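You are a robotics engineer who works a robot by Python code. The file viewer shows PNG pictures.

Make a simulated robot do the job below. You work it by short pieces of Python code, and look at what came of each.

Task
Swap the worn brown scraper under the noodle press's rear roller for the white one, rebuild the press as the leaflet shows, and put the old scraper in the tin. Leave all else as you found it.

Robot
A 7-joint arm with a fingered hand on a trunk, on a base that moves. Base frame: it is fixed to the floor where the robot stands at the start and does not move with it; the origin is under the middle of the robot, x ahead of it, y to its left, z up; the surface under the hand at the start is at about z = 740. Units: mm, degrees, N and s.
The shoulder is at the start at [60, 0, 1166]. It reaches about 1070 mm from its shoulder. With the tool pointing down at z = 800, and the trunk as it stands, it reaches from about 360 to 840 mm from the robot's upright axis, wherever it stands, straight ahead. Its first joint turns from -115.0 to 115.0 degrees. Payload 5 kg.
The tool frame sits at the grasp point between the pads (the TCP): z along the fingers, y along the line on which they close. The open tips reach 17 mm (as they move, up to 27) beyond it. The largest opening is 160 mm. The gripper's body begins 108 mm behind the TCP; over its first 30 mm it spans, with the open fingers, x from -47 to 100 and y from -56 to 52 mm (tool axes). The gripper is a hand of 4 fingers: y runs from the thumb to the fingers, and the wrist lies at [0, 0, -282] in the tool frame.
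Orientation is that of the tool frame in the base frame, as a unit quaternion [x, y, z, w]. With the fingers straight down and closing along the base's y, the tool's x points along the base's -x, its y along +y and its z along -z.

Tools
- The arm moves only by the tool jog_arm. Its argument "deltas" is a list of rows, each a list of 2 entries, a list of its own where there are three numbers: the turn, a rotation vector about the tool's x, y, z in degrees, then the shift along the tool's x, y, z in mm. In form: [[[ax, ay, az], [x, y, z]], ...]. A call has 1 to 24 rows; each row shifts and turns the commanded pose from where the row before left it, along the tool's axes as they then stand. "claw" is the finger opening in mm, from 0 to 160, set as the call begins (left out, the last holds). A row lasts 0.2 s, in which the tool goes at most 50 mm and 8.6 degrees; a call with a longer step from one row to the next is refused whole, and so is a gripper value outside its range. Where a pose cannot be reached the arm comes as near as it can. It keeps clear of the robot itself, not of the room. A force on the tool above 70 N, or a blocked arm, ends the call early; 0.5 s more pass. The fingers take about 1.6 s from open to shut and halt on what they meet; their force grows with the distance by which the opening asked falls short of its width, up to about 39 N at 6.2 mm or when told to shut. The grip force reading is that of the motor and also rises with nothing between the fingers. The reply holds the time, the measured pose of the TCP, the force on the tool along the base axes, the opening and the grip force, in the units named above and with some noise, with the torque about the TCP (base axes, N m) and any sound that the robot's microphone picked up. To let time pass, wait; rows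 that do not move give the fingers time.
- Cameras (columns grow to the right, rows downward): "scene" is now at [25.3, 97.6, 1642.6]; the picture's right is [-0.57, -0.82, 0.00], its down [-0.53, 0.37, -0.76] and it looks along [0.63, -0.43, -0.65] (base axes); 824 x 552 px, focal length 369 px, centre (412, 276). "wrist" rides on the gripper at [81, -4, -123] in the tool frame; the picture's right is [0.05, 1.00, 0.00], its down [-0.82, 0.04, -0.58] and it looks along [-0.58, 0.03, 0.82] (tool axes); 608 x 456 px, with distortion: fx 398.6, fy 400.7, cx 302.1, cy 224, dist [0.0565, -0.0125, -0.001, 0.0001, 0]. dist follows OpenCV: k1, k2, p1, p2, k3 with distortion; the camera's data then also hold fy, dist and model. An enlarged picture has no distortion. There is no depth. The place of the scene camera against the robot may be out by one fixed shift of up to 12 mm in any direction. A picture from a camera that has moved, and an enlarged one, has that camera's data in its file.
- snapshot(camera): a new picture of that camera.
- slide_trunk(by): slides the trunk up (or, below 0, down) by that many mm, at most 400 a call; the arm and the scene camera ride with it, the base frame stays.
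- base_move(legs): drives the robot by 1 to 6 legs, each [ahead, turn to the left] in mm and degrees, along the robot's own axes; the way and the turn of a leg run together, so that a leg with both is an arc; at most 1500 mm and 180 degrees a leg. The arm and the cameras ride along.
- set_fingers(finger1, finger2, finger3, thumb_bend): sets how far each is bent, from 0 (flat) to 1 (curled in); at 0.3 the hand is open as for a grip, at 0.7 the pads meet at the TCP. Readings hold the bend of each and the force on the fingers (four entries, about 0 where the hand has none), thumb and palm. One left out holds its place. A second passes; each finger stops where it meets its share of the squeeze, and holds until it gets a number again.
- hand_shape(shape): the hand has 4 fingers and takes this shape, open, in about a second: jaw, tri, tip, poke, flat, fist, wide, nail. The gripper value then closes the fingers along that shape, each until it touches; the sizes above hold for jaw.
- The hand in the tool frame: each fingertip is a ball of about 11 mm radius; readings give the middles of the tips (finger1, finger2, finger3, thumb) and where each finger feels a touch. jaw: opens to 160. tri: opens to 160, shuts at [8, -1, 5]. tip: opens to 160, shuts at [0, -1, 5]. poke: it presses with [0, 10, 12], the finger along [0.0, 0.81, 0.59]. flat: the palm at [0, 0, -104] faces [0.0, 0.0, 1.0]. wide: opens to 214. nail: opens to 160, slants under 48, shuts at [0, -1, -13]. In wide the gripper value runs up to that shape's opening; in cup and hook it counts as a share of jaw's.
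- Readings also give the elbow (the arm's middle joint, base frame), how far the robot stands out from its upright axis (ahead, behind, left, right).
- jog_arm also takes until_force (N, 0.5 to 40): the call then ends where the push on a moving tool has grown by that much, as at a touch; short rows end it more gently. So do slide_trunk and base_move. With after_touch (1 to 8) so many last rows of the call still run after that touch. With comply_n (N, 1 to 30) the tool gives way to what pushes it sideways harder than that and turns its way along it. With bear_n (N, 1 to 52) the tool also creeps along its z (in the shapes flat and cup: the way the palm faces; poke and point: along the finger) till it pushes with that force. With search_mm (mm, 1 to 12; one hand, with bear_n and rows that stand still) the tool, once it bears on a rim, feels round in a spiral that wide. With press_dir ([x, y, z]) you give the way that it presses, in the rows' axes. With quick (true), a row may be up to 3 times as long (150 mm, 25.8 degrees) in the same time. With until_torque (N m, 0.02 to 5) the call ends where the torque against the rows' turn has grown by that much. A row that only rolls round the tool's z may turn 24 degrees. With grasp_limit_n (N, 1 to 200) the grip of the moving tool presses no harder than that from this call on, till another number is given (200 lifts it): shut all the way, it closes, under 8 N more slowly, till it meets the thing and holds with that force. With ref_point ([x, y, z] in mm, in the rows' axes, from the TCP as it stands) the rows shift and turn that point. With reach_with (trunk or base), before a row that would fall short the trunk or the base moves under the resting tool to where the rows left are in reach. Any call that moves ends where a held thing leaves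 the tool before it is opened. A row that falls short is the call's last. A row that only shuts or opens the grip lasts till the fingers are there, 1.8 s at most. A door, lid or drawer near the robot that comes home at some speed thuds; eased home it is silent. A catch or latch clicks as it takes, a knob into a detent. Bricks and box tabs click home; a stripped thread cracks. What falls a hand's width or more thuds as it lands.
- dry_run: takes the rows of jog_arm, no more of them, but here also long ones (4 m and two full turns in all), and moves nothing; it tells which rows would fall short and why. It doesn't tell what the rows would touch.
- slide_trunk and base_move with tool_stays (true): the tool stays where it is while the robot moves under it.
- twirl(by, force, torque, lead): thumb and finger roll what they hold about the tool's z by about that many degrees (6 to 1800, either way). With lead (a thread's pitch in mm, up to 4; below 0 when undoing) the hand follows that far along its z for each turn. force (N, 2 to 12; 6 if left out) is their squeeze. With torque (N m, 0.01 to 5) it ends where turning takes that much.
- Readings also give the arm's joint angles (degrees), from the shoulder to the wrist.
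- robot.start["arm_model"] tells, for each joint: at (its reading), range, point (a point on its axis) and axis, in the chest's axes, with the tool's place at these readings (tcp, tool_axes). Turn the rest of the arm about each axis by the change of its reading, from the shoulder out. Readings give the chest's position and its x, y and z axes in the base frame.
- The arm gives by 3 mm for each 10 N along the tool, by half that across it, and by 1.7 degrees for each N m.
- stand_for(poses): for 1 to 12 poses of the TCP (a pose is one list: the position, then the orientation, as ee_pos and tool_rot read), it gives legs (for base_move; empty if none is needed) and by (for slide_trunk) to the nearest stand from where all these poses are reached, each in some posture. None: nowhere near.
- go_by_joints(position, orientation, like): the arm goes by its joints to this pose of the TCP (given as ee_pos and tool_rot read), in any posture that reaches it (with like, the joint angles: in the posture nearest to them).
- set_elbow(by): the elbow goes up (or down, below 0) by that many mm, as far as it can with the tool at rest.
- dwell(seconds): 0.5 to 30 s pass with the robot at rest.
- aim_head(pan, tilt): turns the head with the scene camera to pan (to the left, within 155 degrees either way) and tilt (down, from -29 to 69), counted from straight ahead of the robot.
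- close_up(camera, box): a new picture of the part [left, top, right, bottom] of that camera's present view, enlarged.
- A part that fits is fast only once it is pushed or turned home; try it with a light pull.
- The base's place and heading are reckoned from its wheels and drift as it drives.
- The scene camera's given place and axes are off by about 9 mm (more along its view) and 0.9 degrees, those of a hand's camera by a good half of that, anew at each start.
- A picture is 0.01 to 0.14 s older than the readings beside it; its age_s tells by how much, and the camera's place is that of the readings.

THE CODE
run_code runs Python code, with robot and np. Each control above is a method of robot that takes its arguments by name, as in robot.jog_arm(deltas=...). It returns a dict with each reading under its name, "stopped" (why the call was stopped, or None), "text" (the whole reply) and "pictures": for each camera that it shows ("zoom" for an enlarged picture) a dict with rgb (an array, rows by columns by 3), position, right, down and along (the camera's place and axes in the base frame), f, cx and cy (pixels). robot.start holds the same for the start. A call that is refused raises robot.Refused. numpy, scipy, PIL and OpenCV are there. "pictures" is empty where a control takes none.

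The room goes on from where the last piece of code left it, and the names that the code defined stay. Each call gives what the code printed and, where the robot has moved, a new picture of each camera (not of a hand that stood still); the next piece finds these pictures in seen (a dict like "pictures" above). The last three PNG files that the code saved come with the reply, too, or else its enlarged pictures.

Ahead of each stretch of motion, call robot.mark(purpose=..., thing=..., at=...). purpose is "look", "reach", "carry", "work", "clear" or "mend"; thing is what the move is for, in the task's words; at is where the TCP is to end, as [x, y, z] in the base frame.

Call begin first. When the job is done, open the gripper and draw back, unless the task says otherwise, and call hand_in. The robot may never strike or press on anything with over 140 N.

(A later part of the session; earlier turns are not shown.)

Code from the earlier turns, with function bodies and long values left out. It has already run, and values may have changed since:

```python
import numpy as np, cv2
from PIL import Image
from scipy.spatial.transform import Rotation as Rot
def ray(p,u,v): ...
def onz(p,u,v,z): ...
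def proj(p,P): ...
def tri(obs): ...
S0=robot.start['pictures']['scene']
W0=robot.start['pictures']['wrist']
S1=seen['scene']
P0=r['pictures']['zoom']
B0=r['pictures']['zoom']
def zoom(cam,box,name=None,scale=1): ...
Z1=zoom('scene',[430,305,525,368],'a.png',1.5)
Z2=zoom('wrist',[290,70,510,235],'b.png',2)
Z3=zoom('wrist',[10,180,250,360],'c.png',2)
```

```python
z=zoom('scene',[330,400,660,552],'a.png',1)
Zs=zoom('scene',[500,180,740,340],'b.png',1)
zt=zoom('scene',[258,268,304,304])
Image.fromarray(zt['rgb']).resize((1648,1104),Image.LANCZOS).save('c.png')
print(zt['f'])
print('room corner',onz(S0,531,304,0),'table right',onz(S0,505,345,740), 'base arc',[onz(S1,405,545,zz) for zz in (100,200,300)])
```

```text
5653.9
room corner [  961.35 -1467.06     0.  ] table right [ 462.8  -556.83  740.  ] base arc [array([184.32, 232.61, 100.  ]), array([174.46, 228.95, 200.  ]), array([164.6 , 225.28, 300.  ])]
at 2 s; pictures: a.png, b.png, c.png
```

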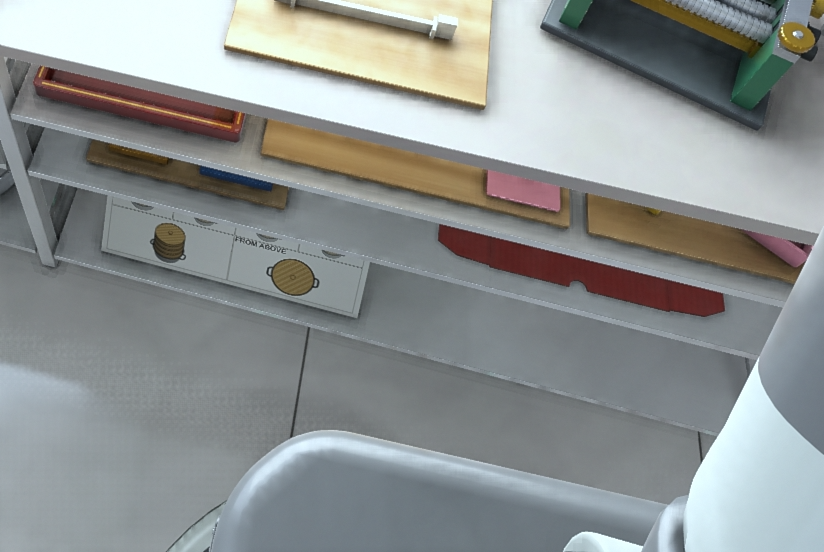

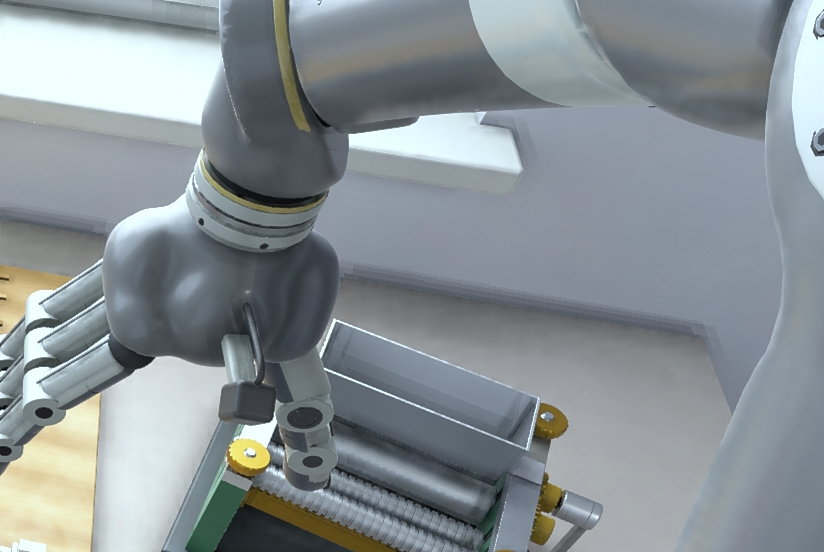

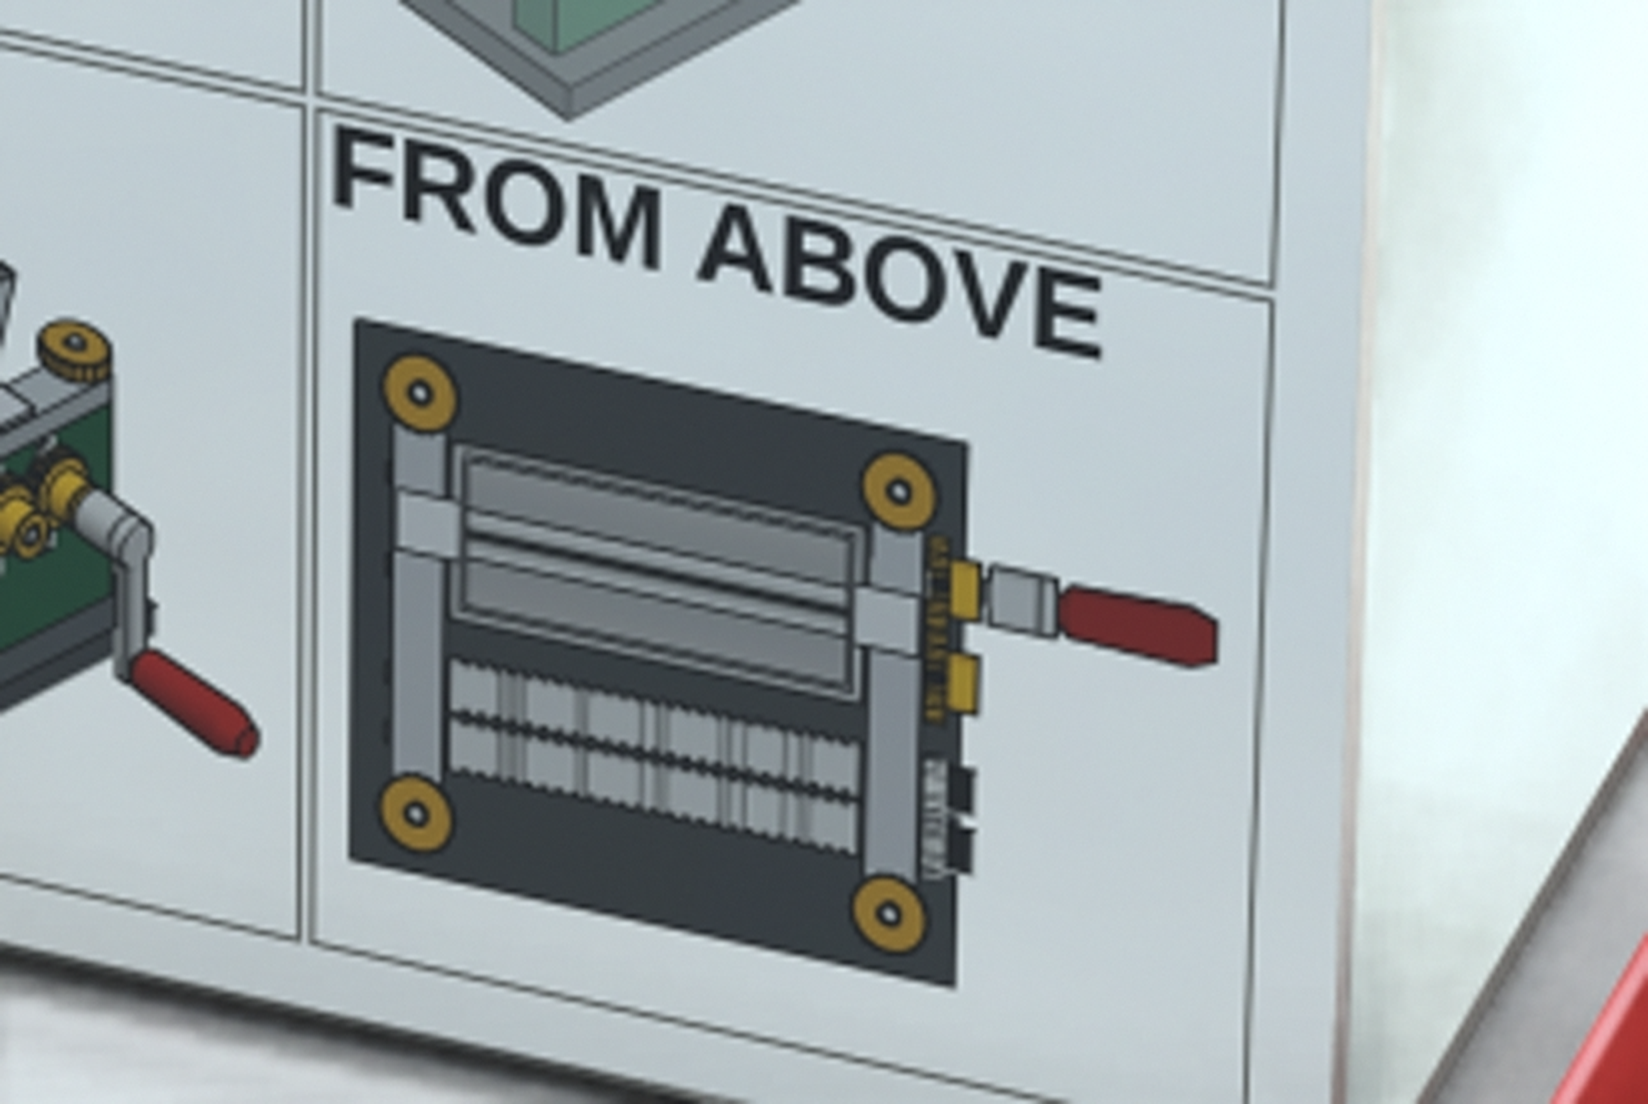

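```python
robot.mark(purpose='reach', thing='noodle press', at=[624,-323,1026])
r=robot.base_move(legs=[[30,-30],[128,0]])
print(r['text'])
```

```text
time: 4.3
ee_pos: [612.7, -341.1, 1026.8]
tool_rot: [0.262, 0.965, 0.0, 0.001]
contact_force: [-1.0, -0.4, 0.4]
wrist_torque: [-0.02, -0.04, 0.04]
finger_gap: 159.9
finger_force: 0.1
shape: jaw
bend: [0.3, 0.3, 0.3, 0.3]
finger forces: [0.1, 0.0, 0.0, 0.1, 0.1, 0.0]
fingertips: [[30.7, 89.9, 6.1], [0.3, 90.1, 5.8], [-29.8, 90.3, 6.5], [0.1, -92.7, 4.4]]
joint angles: [2.7, 17.6, 4.2, 111.3, -17.7, 60.0, -103.8]
elbow: [321.6, -185.1, 1522.9]
trunk travel left (down, up): [-775.0, 215.0]
robot x, y, heading: [139.1, -70.7, -30.5]
stands out: [599.0, 302.0, 345.0, 345.0]
chest position: [139.0, -72.2, 1165.0]
chest axes: [[0.863, -0.5053, 0.0007], [0.5053, 0.863, -0.0001], [-0.0006, 0.0004, 1.0]]
head pan, tilt: [12.0, 47.9]
at 4 s; pictures: scene, wrist
```

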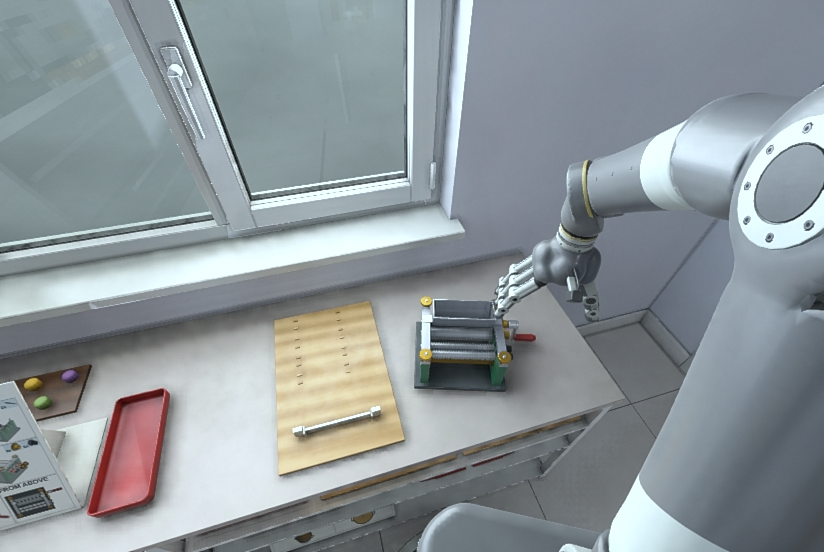

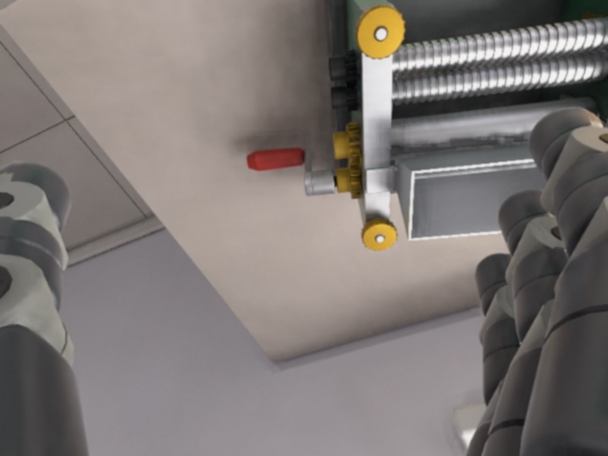

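```python
import time, pickle
BANK={}
def state():
    return LAST
def mosaic(cam,box,k):
    """undistorted mosaic of box at k-times the camera's focal length"""
    W,H=(824,552) if cam=='scene' else (608,456)
    tw,th=W/k,H/k
    l,t,r_,b=box
    nx=max(1,int(np.ceil((r_-l)/(tw*0.9)))); ny=max(1,int(np.ceil((b-t)/(th*0.9))))
    xs=np.linspace(l,r_-tw,nx) if nx>1 else [(l+r_-tw)/2]; ys=np.linspace(t,b-th,ny) if ny>1 else [(t+b-th)/2]
    f0,cx0,cy0=(368.7,412.,276.) if cam=='scene' else (398.6,302.1,224.)
    F=f0*k; CX=(cx0-l)*k; CY=(cy0-t)*k
    ow,oh=int((r_-l)*k),int((b-t)*k)
    acc=np.zeros((oh,ow,3),np.float32); wt=np.zeros((oh,ow),np.float32); ps=[]
    for y in ys:
        for x in xs:
            x=min(max(x,0),W-tw); y=min(max(y,0),H-th)
            z=robot.close_up(camera=cam,box=[float(x),float(y),float(x+tw),float(y+th)])['pictures']['zoom']
            s=F/z['f']; M=np.array([[s,0,CX-s*z['cx']],[0,s,CY-s*z['cy']]])
            h,w=z['rgb'].shape[:2]
            ww=np.minimum.outer(np.minimum(np.arange(h)+1,h-np.arange(h)),np.minimum(np.arange(w)+1,w-np.arange(w))).astype(np.float32).clip(0,30)
            wm=cv2.warpAffine(ww,M,(ow,oh))
            acc+=cv2.warpAffine(z['rgb'].astype(np.float32),M,(ow,oh),flags=cv2.INTER_CUBIC,borderMode=cv2.BORDER_REPLICATE)*wm[...,None]; wt+=wm; ps.append(z)
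    out={kk:np.mean([p[kk] for p in ps],0) for kk in ('position','right','down','along')}
    out.update(f=F,cx=CX,cy=CY,rgb=(acc/np.maximum(wt,1e-6)[...,None]).clip(0,255).astype(np.uint8),cam=cam)
    return out
def show(p,name='a.png',box=None,s=None,grid=0,pts=None,lines=None,gamma=1):
    im=p['rgb']; H,W=im.shape[:2]
    l,t,r_,b=box if box else (0,0,W,H); l,t=max(int(l),0),max(int(t),0); r_,b=min(int(r_),W),min(int(b),H)
    if s is None: s=min(1400/(r_-l),1050/(b-t))
    M=np.array([[s,0,-l*s],[0,s,-t*s]],float)
    o=cv2.warpAffine(im,M,(int((r_-l)*s),int((b-t)*s)),flags=cv2.INTER_CUBIC)
    if gamma!=1: o=((o/255.)**gamma*255).astype(np.uint8)
    T=lambda q:(int(round((q[0]-l)*s*16)),int(round((q[1]-t)*s*16)))
    if grid:
        for x in range((l//grid+1)*grid,r_,grid):
            cv2.line(o,(int((x-l)*s),0),(int((x-l)*s),8),(255,0,255),1); cv2.putText(o,str(x),(int((x-l)*s)-14,22),0,0.42,(255,0,255),1)
        for y in range((t//grid+1)*grid,b,grid):
            cv2.line(o,(0,int((y-t)*s)),(8,int((y-t)*s)),(255,0,255),1); cv2.putText(o,str(y),(10,int((y-t)*s)+4),0,0.42,(255,0,255),1)
    if lines is not None:
        for L in lines:
            if np.abs(L).max()<2e4:
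                for a,b_ in zip(L[:-1],L[1:]): cv2.line(o,T(a),T(b_),(255,0,0),1,cv2.LINE_AA,4)
    if pts is not None:
        for q in pts:
            if np.abs(q).max()<2e4: cv2.circle(o,T(q),40,(255,0,0),1,cv2.LINE_AA,4)
    Image.fromarray(o).save(name); return s
LAST=r
BANK['s2']=mosaic('scene',[400,280,560,400],6)
BANK['w2']=mosaic('wrist',[230,0,608,270],3.5)
BANK['w2full']=dict(seen['wrist'],cam='wrist'); BANK['s2full']=dict(seen['scene'],cam='scene')
BANK['s2b']=mosaic('scene',[260,290,420,485],6)
show(BANK['s2'],'a.png',s=1.5); show(BANK['w2'],'b.png',s=1); show(BANK['s2b'],'c.png',s=1)
```

```text
at 4 s; pictures: a.png, b.png, c.png
```

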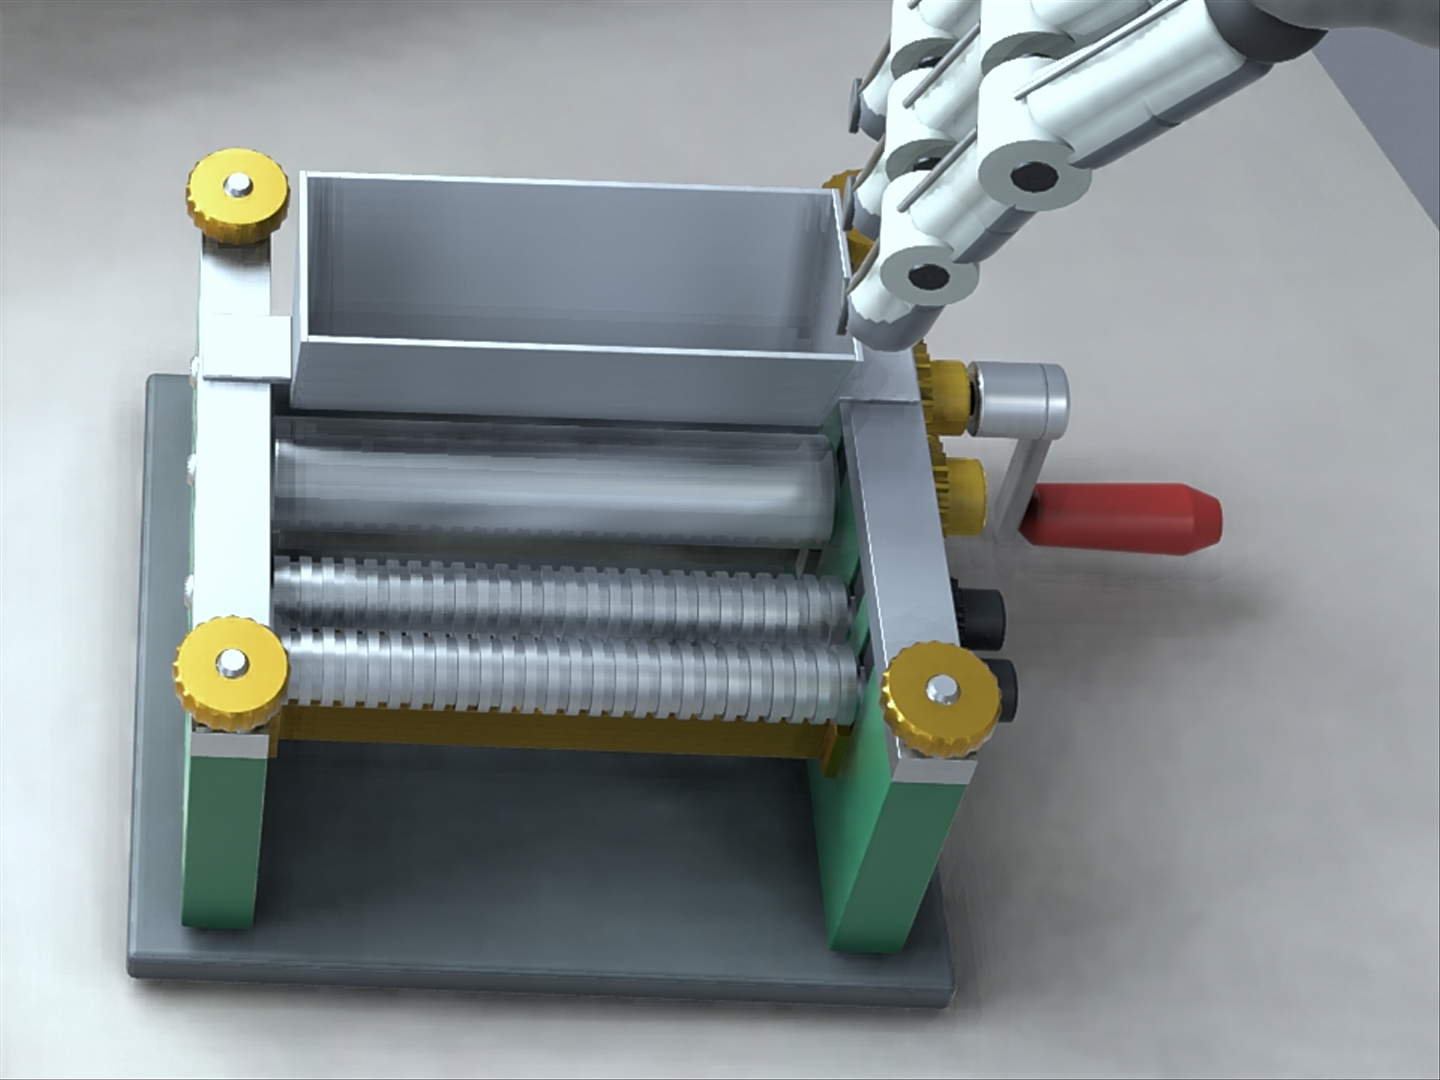

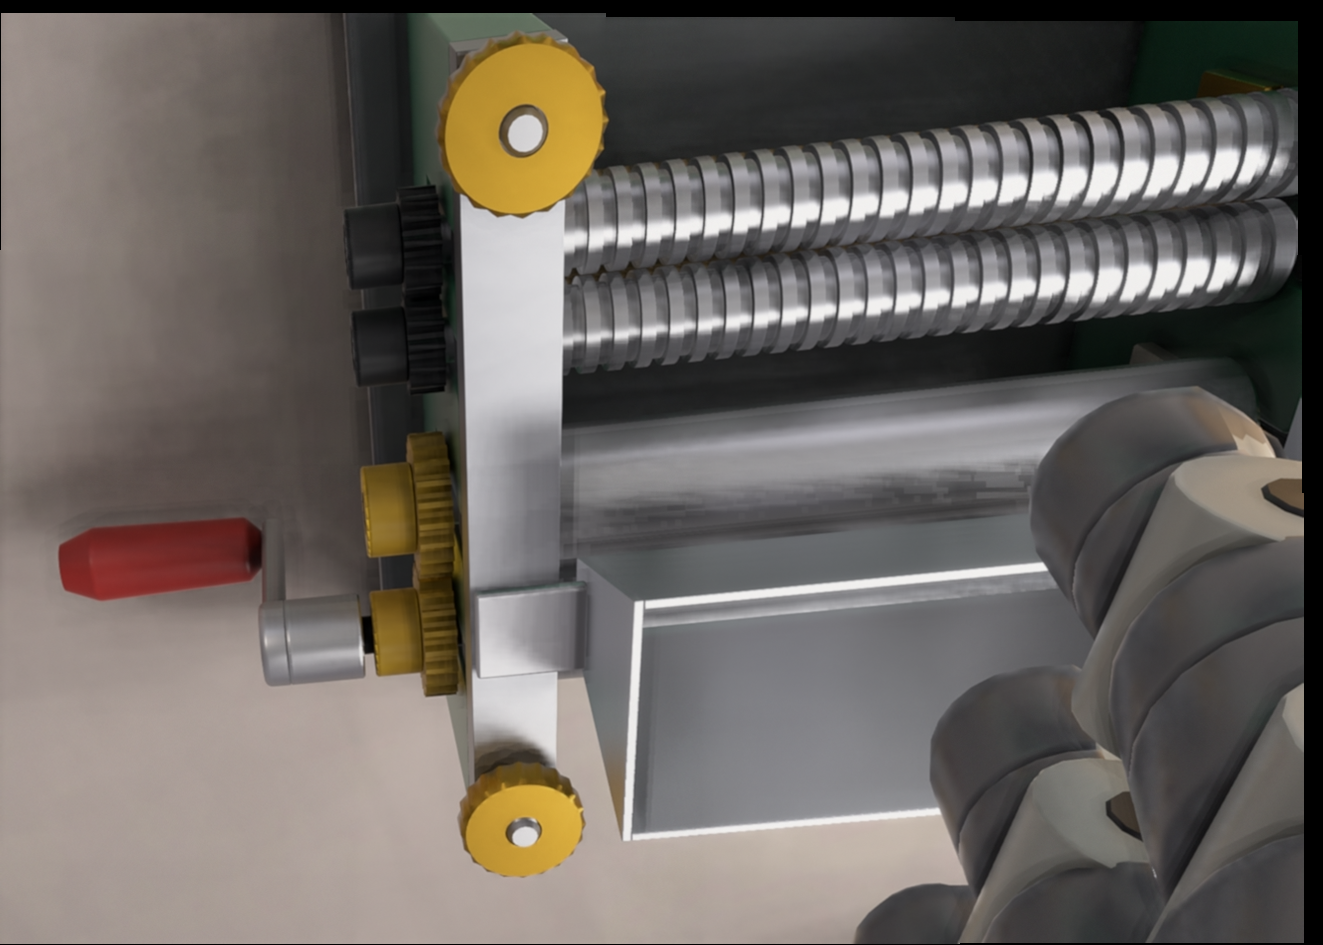

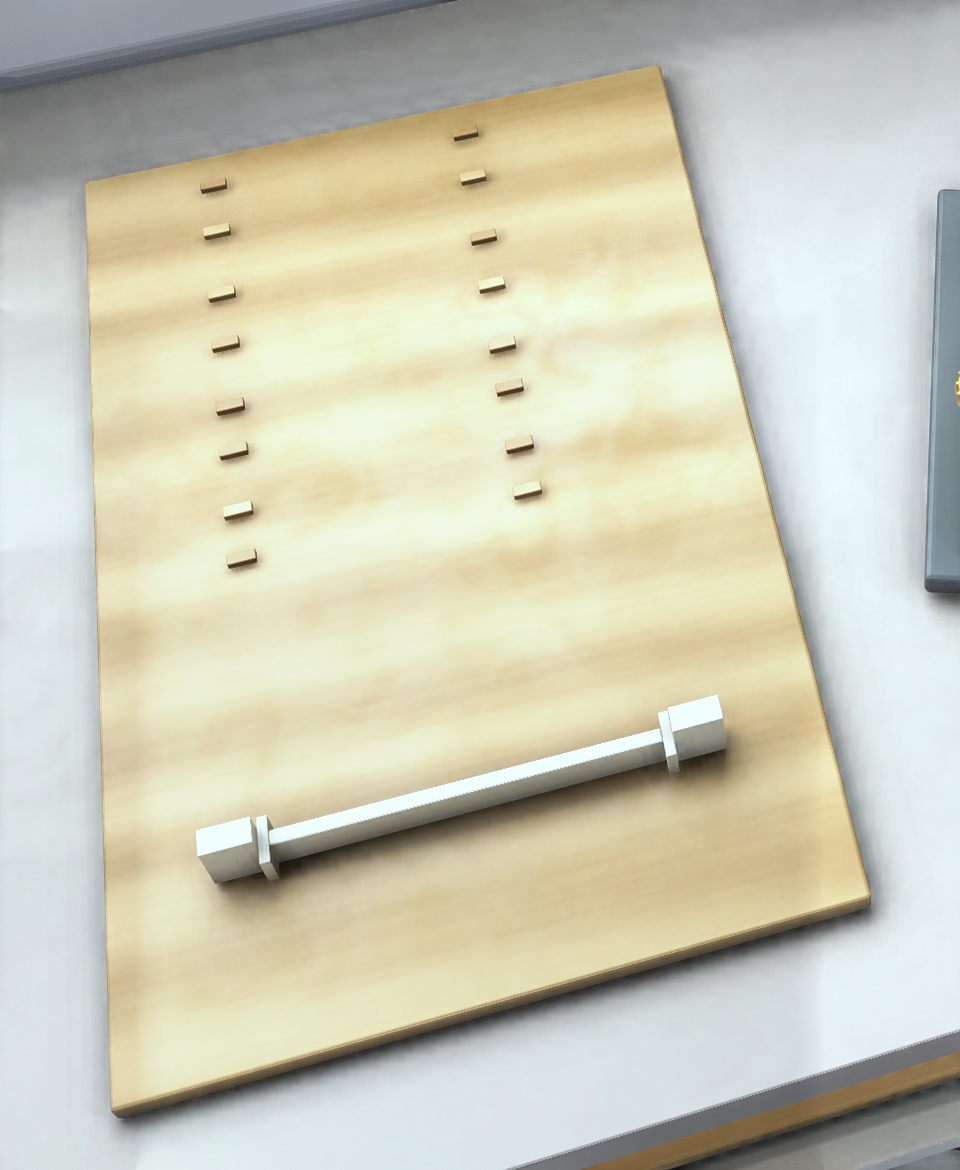

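```python
s2=BANK['s2'];w2=BANK['w2']
print('FR',tri([(s2,945/1.5,686/1.5),(w2,525,133)]))
print('hFR',tri([(s2,862/1.5,359/1.5),(w2,635,600)]))
print('hRR',tri([(s2,836/1.5,190/1.5),(w2,624,841)]))
print('handle tip',tri([(s2,1220/1.5,520/1.5),(w2,61,566)]))
print('tabFR',tri([(s2,917/1.5,399/1.5),(w2,478,595)]))
for zz in (870,880): print(zz,[onz(s2,u/1.5,v/1.5,zz) for u,v in [(232,661),(945,686),(238,182)]],[onz(w2,u,v,zz) for u,v in [(525,133),(525,836)]])
for zz in (900,910): print(zz,[onz(s2,u/1.5,v/1.5,zz) for u,v in [(301,172),(836,190),(862,359),(301,341)]])
print([onz(s2,u/1.5,v/1.5,740) for u,v in [(128,977),(951,1007)]])
```

```text
FR (array([ 608.39, -282.07,  859.48]), [1.9, 1.9])
hFR (array([ 692.84, -295.5 ,  890.79]), [3.5, 3.5])
hRR (array([ 747.93, -316.21,  893.07]), [5.3, 5.3])
handle tip (array([ 702.62, -464.25,  707.83]), [0.8, 0.8])
tabFR (array([ 704.56, -328.15,  840.46]), [3.4, 3.4])
870 [array([ 666.37, -105.78,  870.  ]), array([ 601.74, -277.79,  870.  ]), array([ 814.53, -160.88,  870.  ])] [array([ 607.61, -282.15,  870.  ]), array([ 760.89, -340.86,  870.  ])]
880 [array([ 660.97, -103.55,  880.  ]), array([ 597.19, -273.29,  880.  ]), array([ 807.18, -157.92,  880.  ])] [array([ 605.18, -282.91,  880.  ]), array([ 752.97, -339.51,  880.  ])]
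900 [array([ 790.29, -169.97,  900.  ]), array([ 737.36, -309.47,  900.  ]), array([ 683.35, -290.01,  900.  ]), array([ 736.02, -149.61,  900.  ])]
910 [array([ 782.97, -166.76,  910.  ]), array([ 730.77, -304.35,  910.  ]), array([ 677.5 , -285.15,  910.  ]), array([ 729.45, -146.68,  910.  ])]
[array([650.4 , -72.63, 740.  ]), array([ 569.17, -289.61,  740.  ])]
at 4 s; pictures: none, as the robot has not moved
```

```python
from scipy.spatial.transform import Slerp
from scipy.interpolate import PchipInterpolator
def upd(r):
    global LAST
    LAST=r; return r
def pos(): return np.array(LAST['ee_pos'],float)
def rot(): return Rot.from_quat(LAST['tool_rot'])
def brief(r=None,full=False):
    r=r or LAST
    R=Rot.from_quat(r['tool_rot']).as_matrix()
    print('t',r['time'],'pos',r['ee_pos'],'yaw(y) %.2f'%np.degrees(np.arctan2(R[1,1],R[0,1])),'z',np.round(R[:,2],3),'F',r['contact_force'],'T',r['wrist_torque'],'gap',r['finger_gap'],'grip',r['finger_force'],'stopped',r['stopped'])
    known=('time','ee_pos','tool_rot','contact_force','wrist_torque','finger_gap','finger_force','shape','bend','elbow','trunk travel','robot x','stands out','chest','head pan','joint angles','fingertips','finger forces')
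    for l in r['text'].split('\n'):
        if full or not l.startswith(known): print('   ',l)
def Rdown(yaw,tilt=0,lean=0):
    """tool y at heading yaw; tilt>0: the wrist leans toward tool +y; lean>0: wrist toward tool +x"""
    a=np.radians(yaw); y=np.array([np.cos(a),np.sin(a),0]); z=np.array([0,0,-1.]); x=np.cross(y,z)
    return Rot.from_matrix(np.stack([x,y,z],1))*Rot.from_rotvec([np.radians(tilt),0,0])*Rot.from_rotvec([0,-np.radians(lean),0])
def rows_from(poses,p0=None,R0=None):
    p=pos() if p0 is None else np.array(p0,float); R=rot() if R0 is None else R0; rows=[]
    for q,Q in poses:
        rows.append([np.degrees((R.inv()*Q).as_rotvec()).round(3).tolist(), R.inv().apply(np.array(q,float)-p).round(3).tolist()]); p,R=np.array(q,float),Q
    return rows
def path(wps,v=40,w=7.5,ease=True,p0=None,R0=None,blend=0):
    P=[pos() if p0 is None else np.array(p0,float)]+[np.array(a,float) for a,b in wps]; Rs=[rot() if R0 is None else R0]
    for a,b in wps: Rs.append(b if b is not None else Rs[-1])
    d=[max(np.linalg.norm(P[i+1]-P[i])/v, np.degrees((Rs[i].inv()*Rs[i+1]).magnitude())/w,1e-3) for i in range(len(P)-1)]
    s=np.r_[0,np.cumsum(d)]
    f=PchipInterpolator(s,np.array(P)) if len(P)>2 else (lambda t:P[0]+(P[1]-P[0])*t/s[-1])
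    sl=Slerp(s,Rot.concatenate(Rs))
    n=int(np.ceil(s[-1]-1e-6))+(1 if ease and s[-1]>1.5 else 0); n=max(n,1)
    while True:
        wt=np.ones(n)
        if ease and n>=3: wt[0]=wt[-1]=0.5
        ts=np.minimum(np.cumsum(wt)/wt.sum()*s[-1],s[-1])
        poses=[(f(t),sl(t)) for t in ts]
        rows=rows_from(poses,P[0],Rs[0])
        if max(np.linalg.norm(x[1]) for x in rows)<49.5 and max(np.linalg.norm(x[0]) for x in rows)<8.5: return rows
        n+=1
def jog(rows,quiet=False,**kw):
    for i in range(0,len(rows),24):
        r=upd(robot.jog_arm(deltas=rows[i:i+24],**kw))
        if r['stopped']: break
    if not quiet or r['stopped']: brief(r)
    return r
def go(p,R=None,via=(),v=40,w=7.5,ease=True,**kw):
    return jog(path(list(via)+[(p,R)],v,w,ease),**kw)
Z0=[[0,0,0],[0,0,0]]
def mark(purpose,thing,at): robot.mark(purpose=purpose,thing=thing,at=[round(float(a),1) for a in at])
def grab(name,cam='wrist',box=None,k=3):
    box=box or ([8,8,600,448] if cam=='wrist' else [400,280,560,400])
    m=mosaic(cam,box,k); m['ee']=pos(); m['q']=LAST['tool_rot']; m['tips']=np.array(LAST['fingertips']); BANK[name]=m; return m
print(np.round(Rdown(-20.6,30).as_matrix(),2), np.round(Rdown(-20.6,0,20).as_matrix(),2))
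YAW=-20.6
mark('reach','hopper',[735,-228,890])
go([680,-255,1030],Rdown(YAW+42))
print(LAST['joint angles'])
grab('w3'); show(BANK['w3'],'a.png',s=0.8)
```

```text
[[ 0.35  0.81 -0.47]
 [ 0.94 -0.3   0.18]
 [ 0.   -0.5  -0.87]] [[ 0.33  0.94 -0.12]
 [ 0.88 -0.35 -0.32]
 [-0.34  0.   -0.94]]
t 6.2 pos [681.4, -254.7, 1029.5] yaw(y) 21.19 z [-0.01  0.   -1.  ] F [0.0, 0.4, -0.3] T [0.0, -0.06, 0.02] gap 159.9 grip 0.0 stopped None
    joints allow a turn about the tool's z of: [340.0, -140.0]
[-12.3, 21.0, 1.0, 105.6, -17.6, 63.0, -55.0]
at 6 s; pictures: scene, wrist, a.png
```

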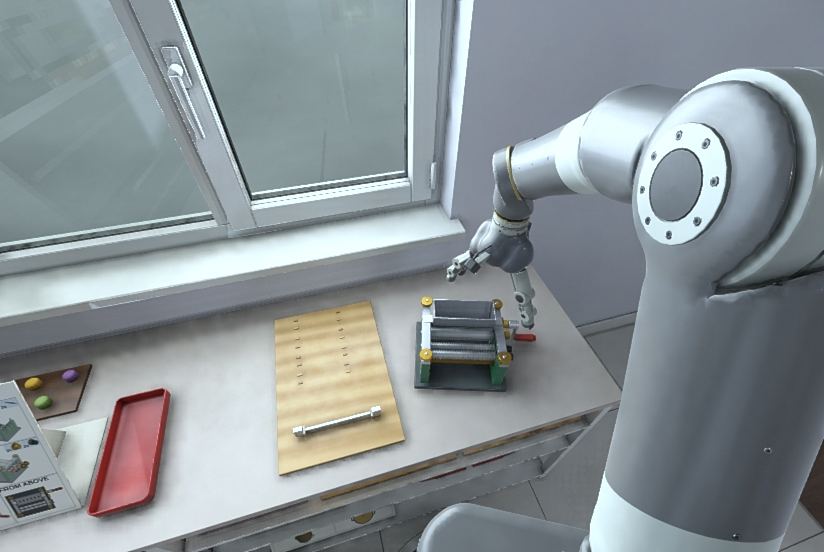

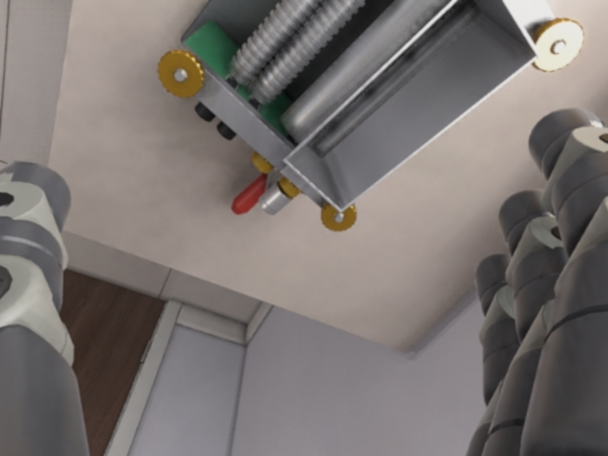

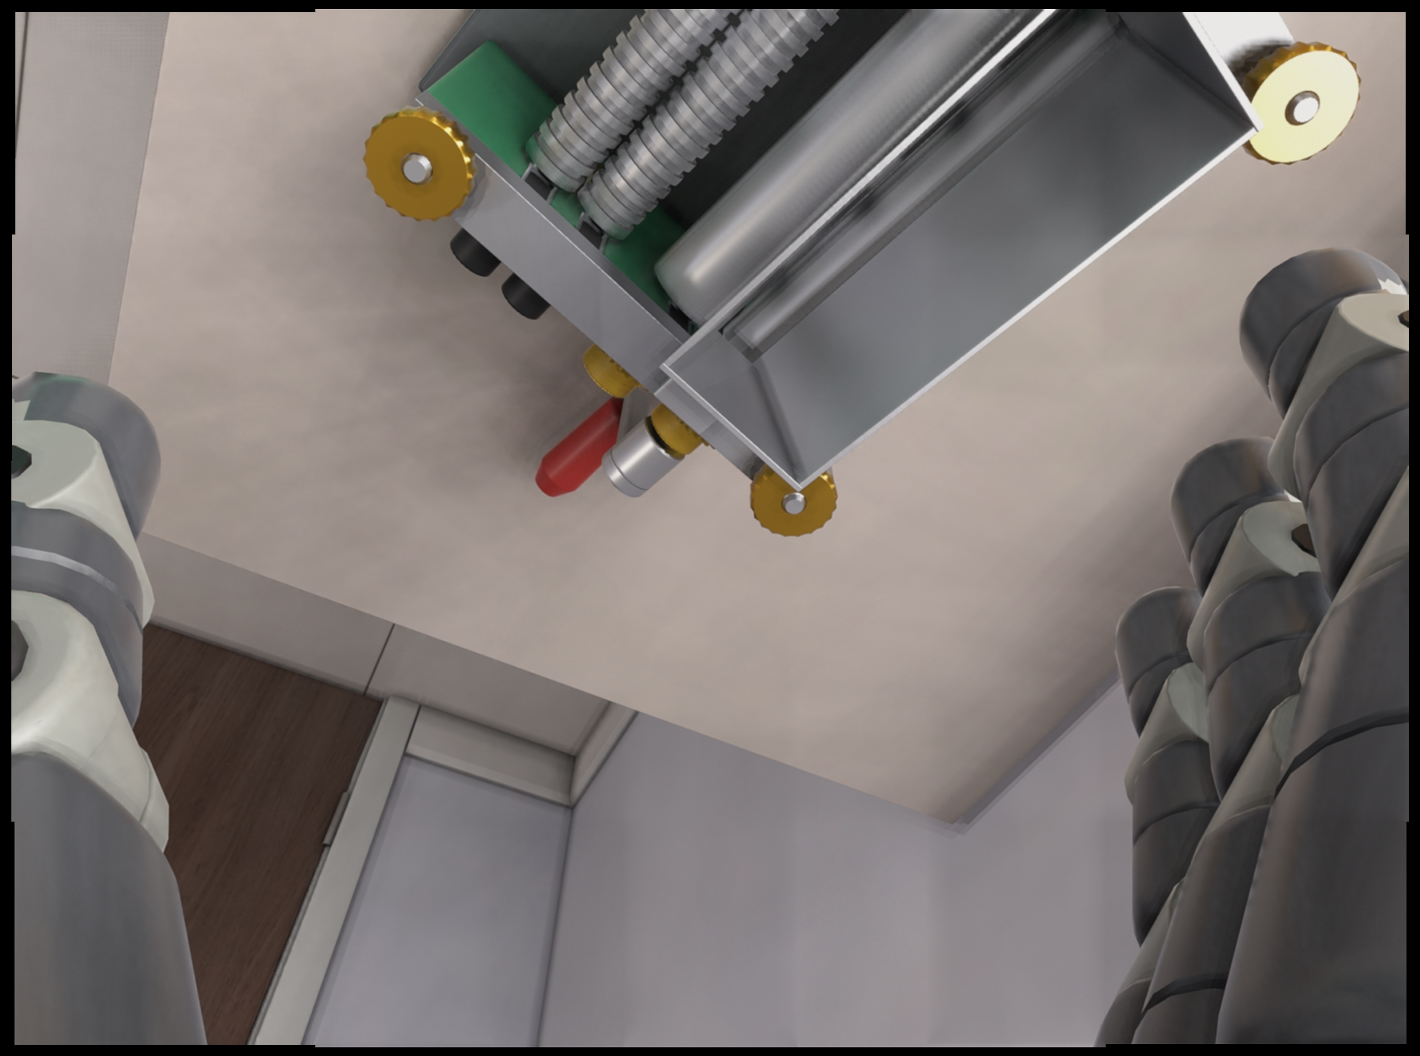

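```python
grab('s3','scene',[400,280,560,400],6)
print(tri([(BANK['w3'],416/.8,169/.8),(w2,525,133)]), tri([(BANK['w3'],794/.8,505/.8),(w2,525,836)]))
print(tri([(BANK['w3'],661/.8,367/.8),(w2,635,600)]), tri([(BANK['w3'],800/.8,489/.8),(w2,624,841)]))
go([736,-232,965],Rdown(YAW),claw=95)
grab('w4'); show(BANK['w4'],'a.png',s=0.8); show(BANK['s3'],'b.png',s=1.5)
grab('s4','scene',[400,220,560,400],6); show(BANK['s4'],'c.png',s=1)
print(LAST['fingertips'])
```

```text
(array([ 604.12, -282.17,  880.66]), [1.2, 1.2]) (array([ 750.94, -338.71,  881.29]), [1.0, 1.0])
(array([ 684.74, -295.75,  909.94]), [0.7, 0.7]) (array([ 739.3, -316.3,  909.9]), [1.1, 1.1])
t 8.0 pos [735.2, -231.3, 965.8] yaw(y) -20.20 z [ 0. -0. -1.] F [0.0, -1.0, 0.1] T [0.0, -0.01, 0.0] gap 93.1 grip 0.1 stopped None
    joints allow a turn about the tool's z of: [280.0, -190.0]
[[29.6, 55.9, 5.8], [0.0, 56.2, 6.2], [-30.4, 56.2, 6.5], [0.5, -58.6, 4.2]]
at 8 s; pictures: scene, wrist, a.png, b.png, c.png
```

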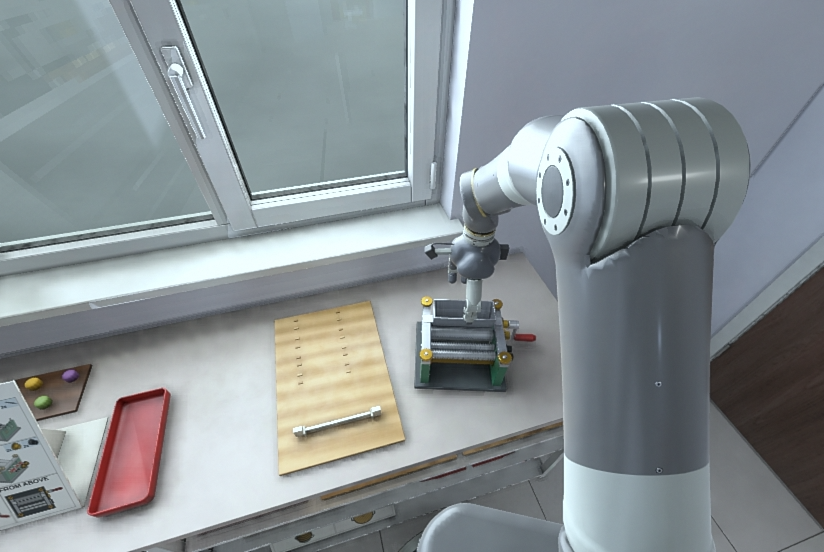

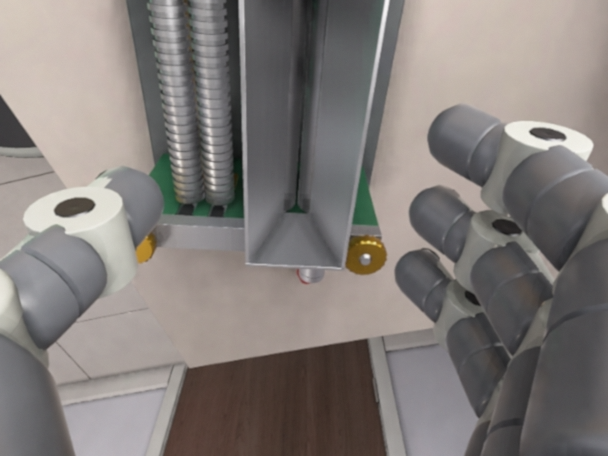

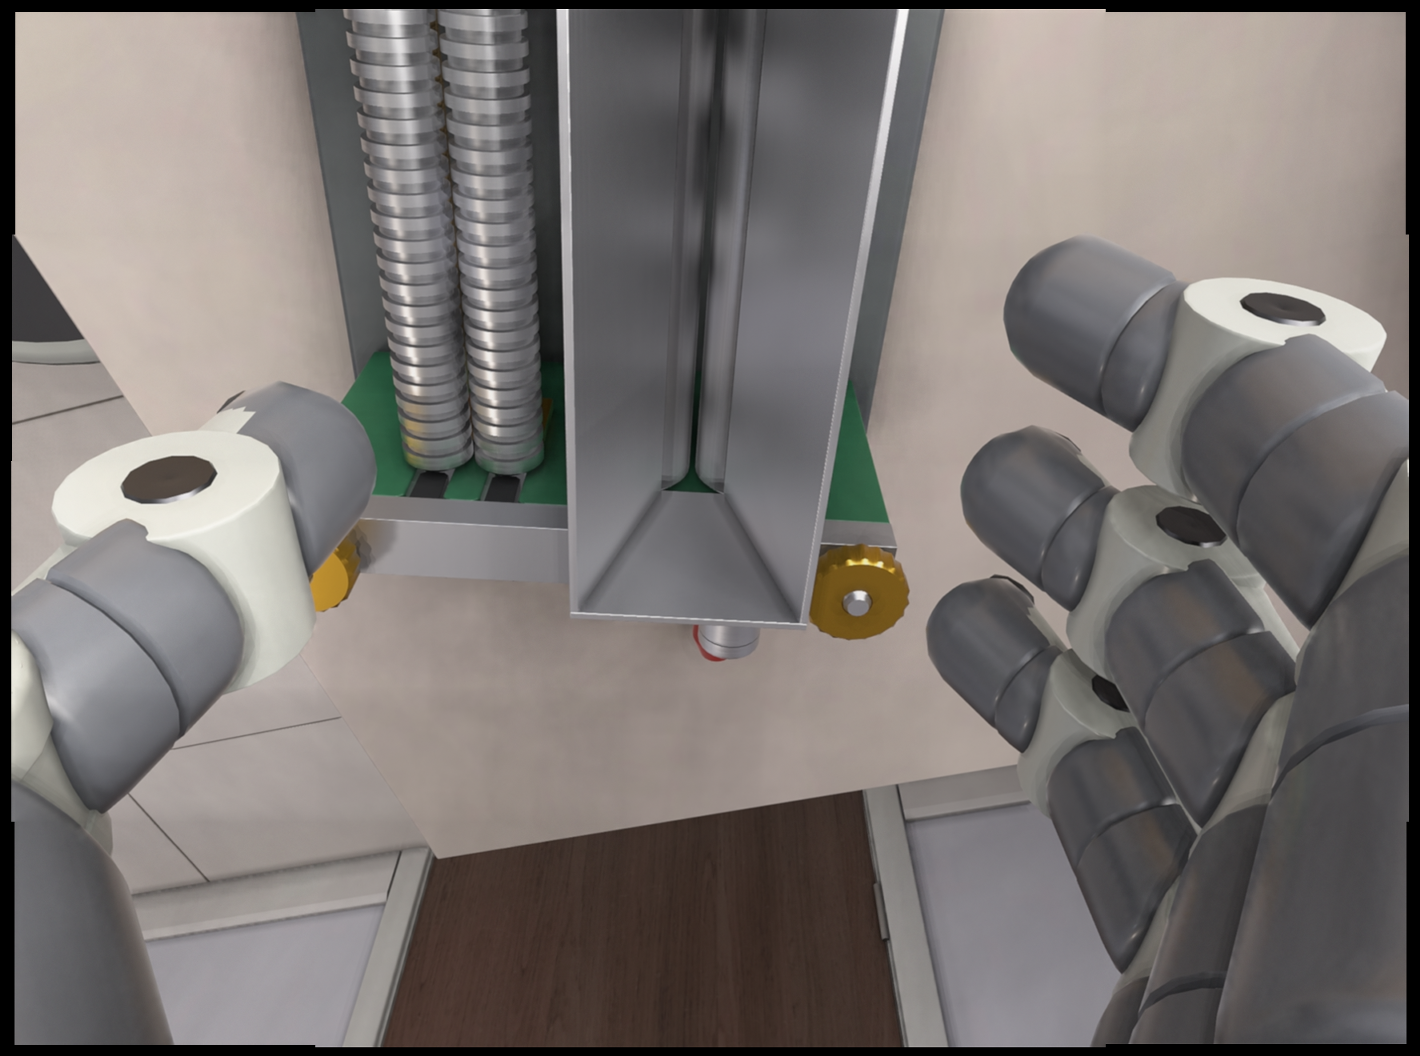

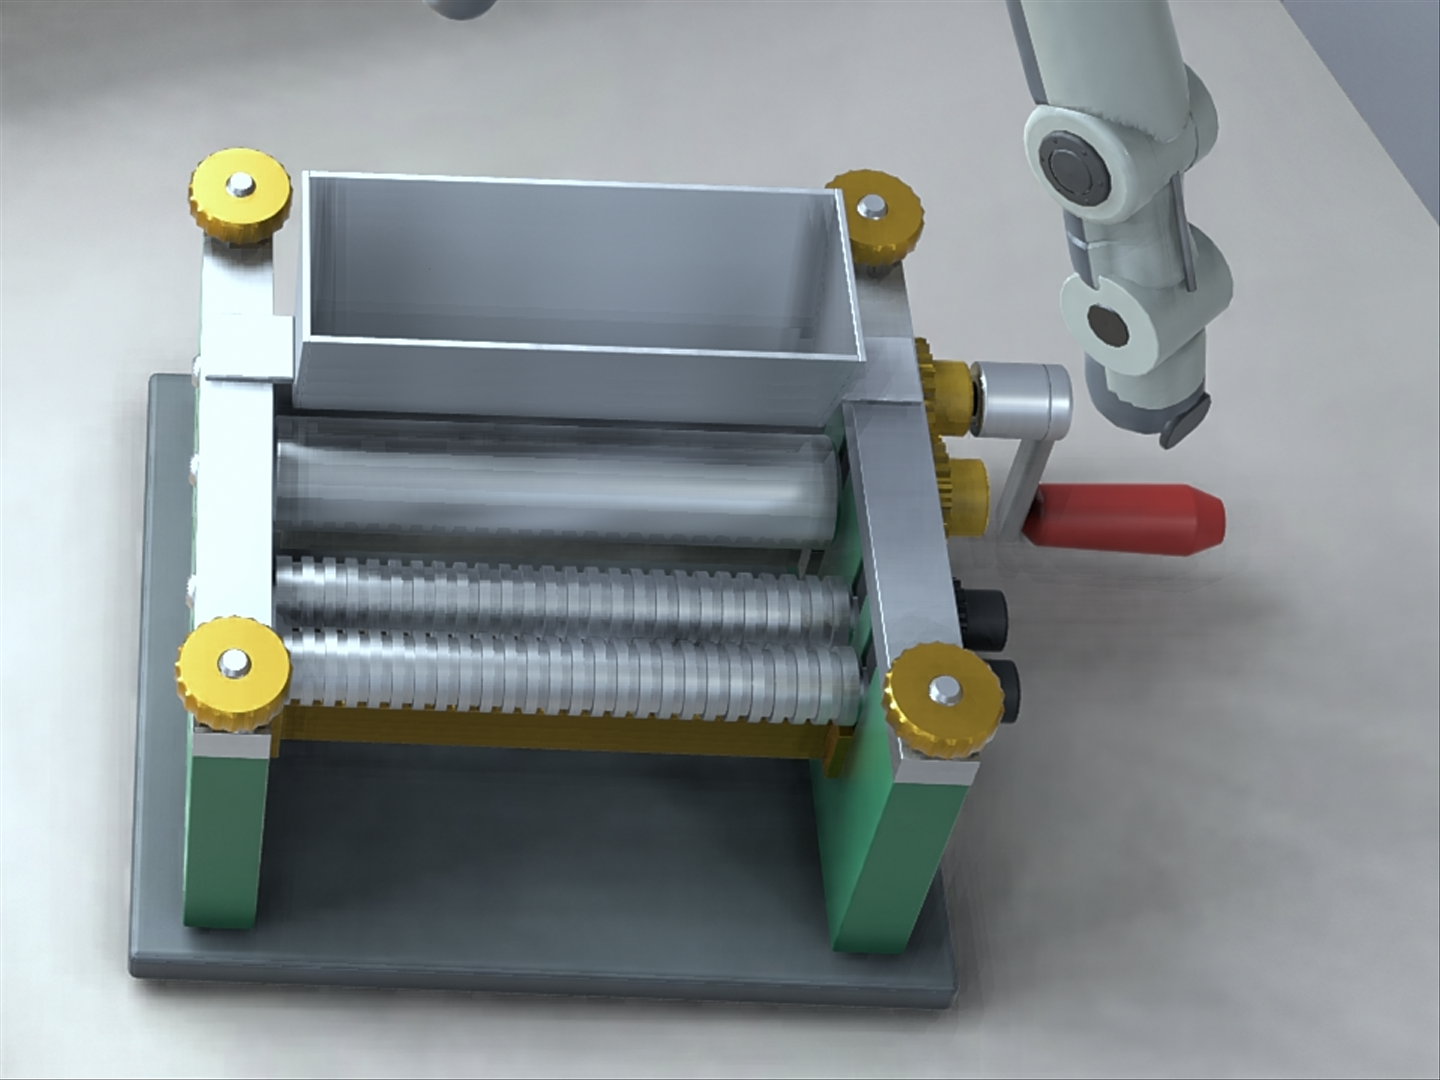

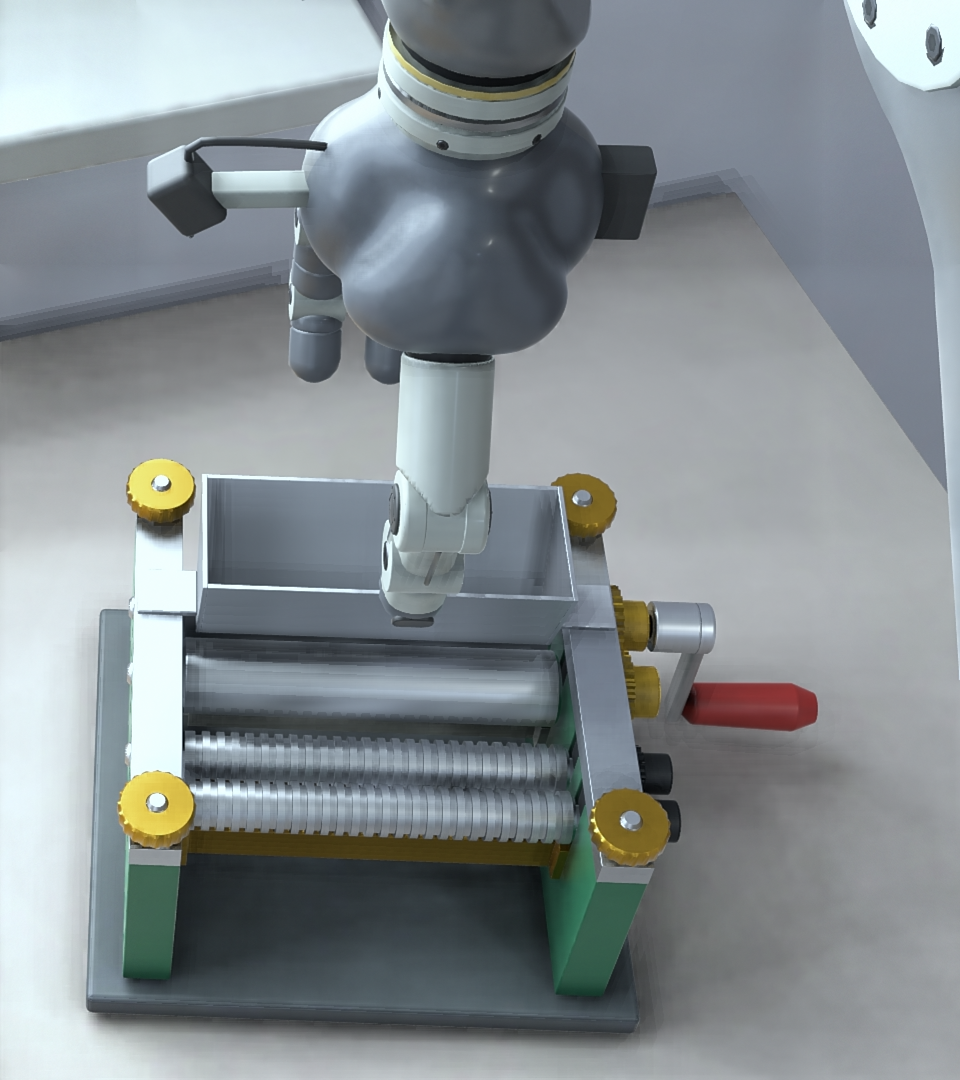

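```python
from scipy.optimize import least_squares
from scipy.ndimage import map_coordinates, gaussian_filter
CAL={'wrist':np.zeros(6),'scene':np.zeros(6)}
VIEWD={}
def camRT(p,cal=None,dv=None):
    R=np.stack([p['right'],p['down'],p['along']],1).astype(float)
    U,_,Vt=np.linalg.svd(R); R=U@Vt
    c=CAL[p['cam']] if cal is None else cal
    if dv is not None: c=c+dv
    return R@Rot.from_rotvec(np.radians(c[3:])).as_matrix(), np.array(p['position'],float)+R@c[:3]
def cor(p):
    if isinstance(p,str): dv=VIEWD.get(p); p=BANK[p]
    else: dv=None
    R,t=camRT(p,dv=dv); q=dict(p); q.update(right=R[:,0],down=R[:,1],along=R[:,2],position=t); return q
def tipedges(name,which=(0,1,2,3),span=70,win=22):
    p=BANK[name]; c=cor(name); g=gaussian_filter(p['rgb'].astype(float),(1.2,1.2,0)); Rt=Rot.from_quat(p['q']); out=[]
    for i in which:
        t=p['tips'][i].copy()
        C=p['ee']+Rt.apply(t); d=C-c['position']; D=np.linalg.norm(d); d/=D
        inward=Rt.apply([0,-np.sign(t[1])*0.7,1.0]); e1=inward-d*(inward@d); e1/=np.linalg.norm(e1); e2=np.cross(d,e1)
        a=np.arcsin(11/D); cc=proj(c,C)[0]
        sgn=np.sign(e2@Rt.apply([0,-np.sign(t[1]),0]))
        for ang in np.radians(np.linspace(-15,span,9))*sgn:
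            s=proj(c,c['position']+100*(d*np.cos(a)+np.sin(a)*(e1*np.cos(ang)+e2*np.sin(ang))))[0]
            n=(s-cc)/np.linalg.norm(s-cc); ts=np.arange(-win,win,0.5); Q=s+ts[:,None]*n
            v=np.stack([map_coordinates(g[...,k],[Q[:,1],Q[:,0]],order=1) for k in range(3)],1)
            gr=np.linalg.norm(np.gradient(v,axis=0),axis=1); j=gr.argmax()
            if gr[j]>2.5: out.append((name,C,Q[j]))
    return out
TE=tipedges('w4',win=35)+tipedges('w3',win=35)
for nm,fn in (('w4','a.png'),('w3','b.png')):
    p=BANK[nm]; show(p,fn,s=0.8,pts=[e[2] for e in TE if e[0]==nm]+list(proj(p,p['ee']+Rot.from_quat(p['q']).apply(p['tips']))))
```

```text
at 8 s; pictures: a.png, b.png
```

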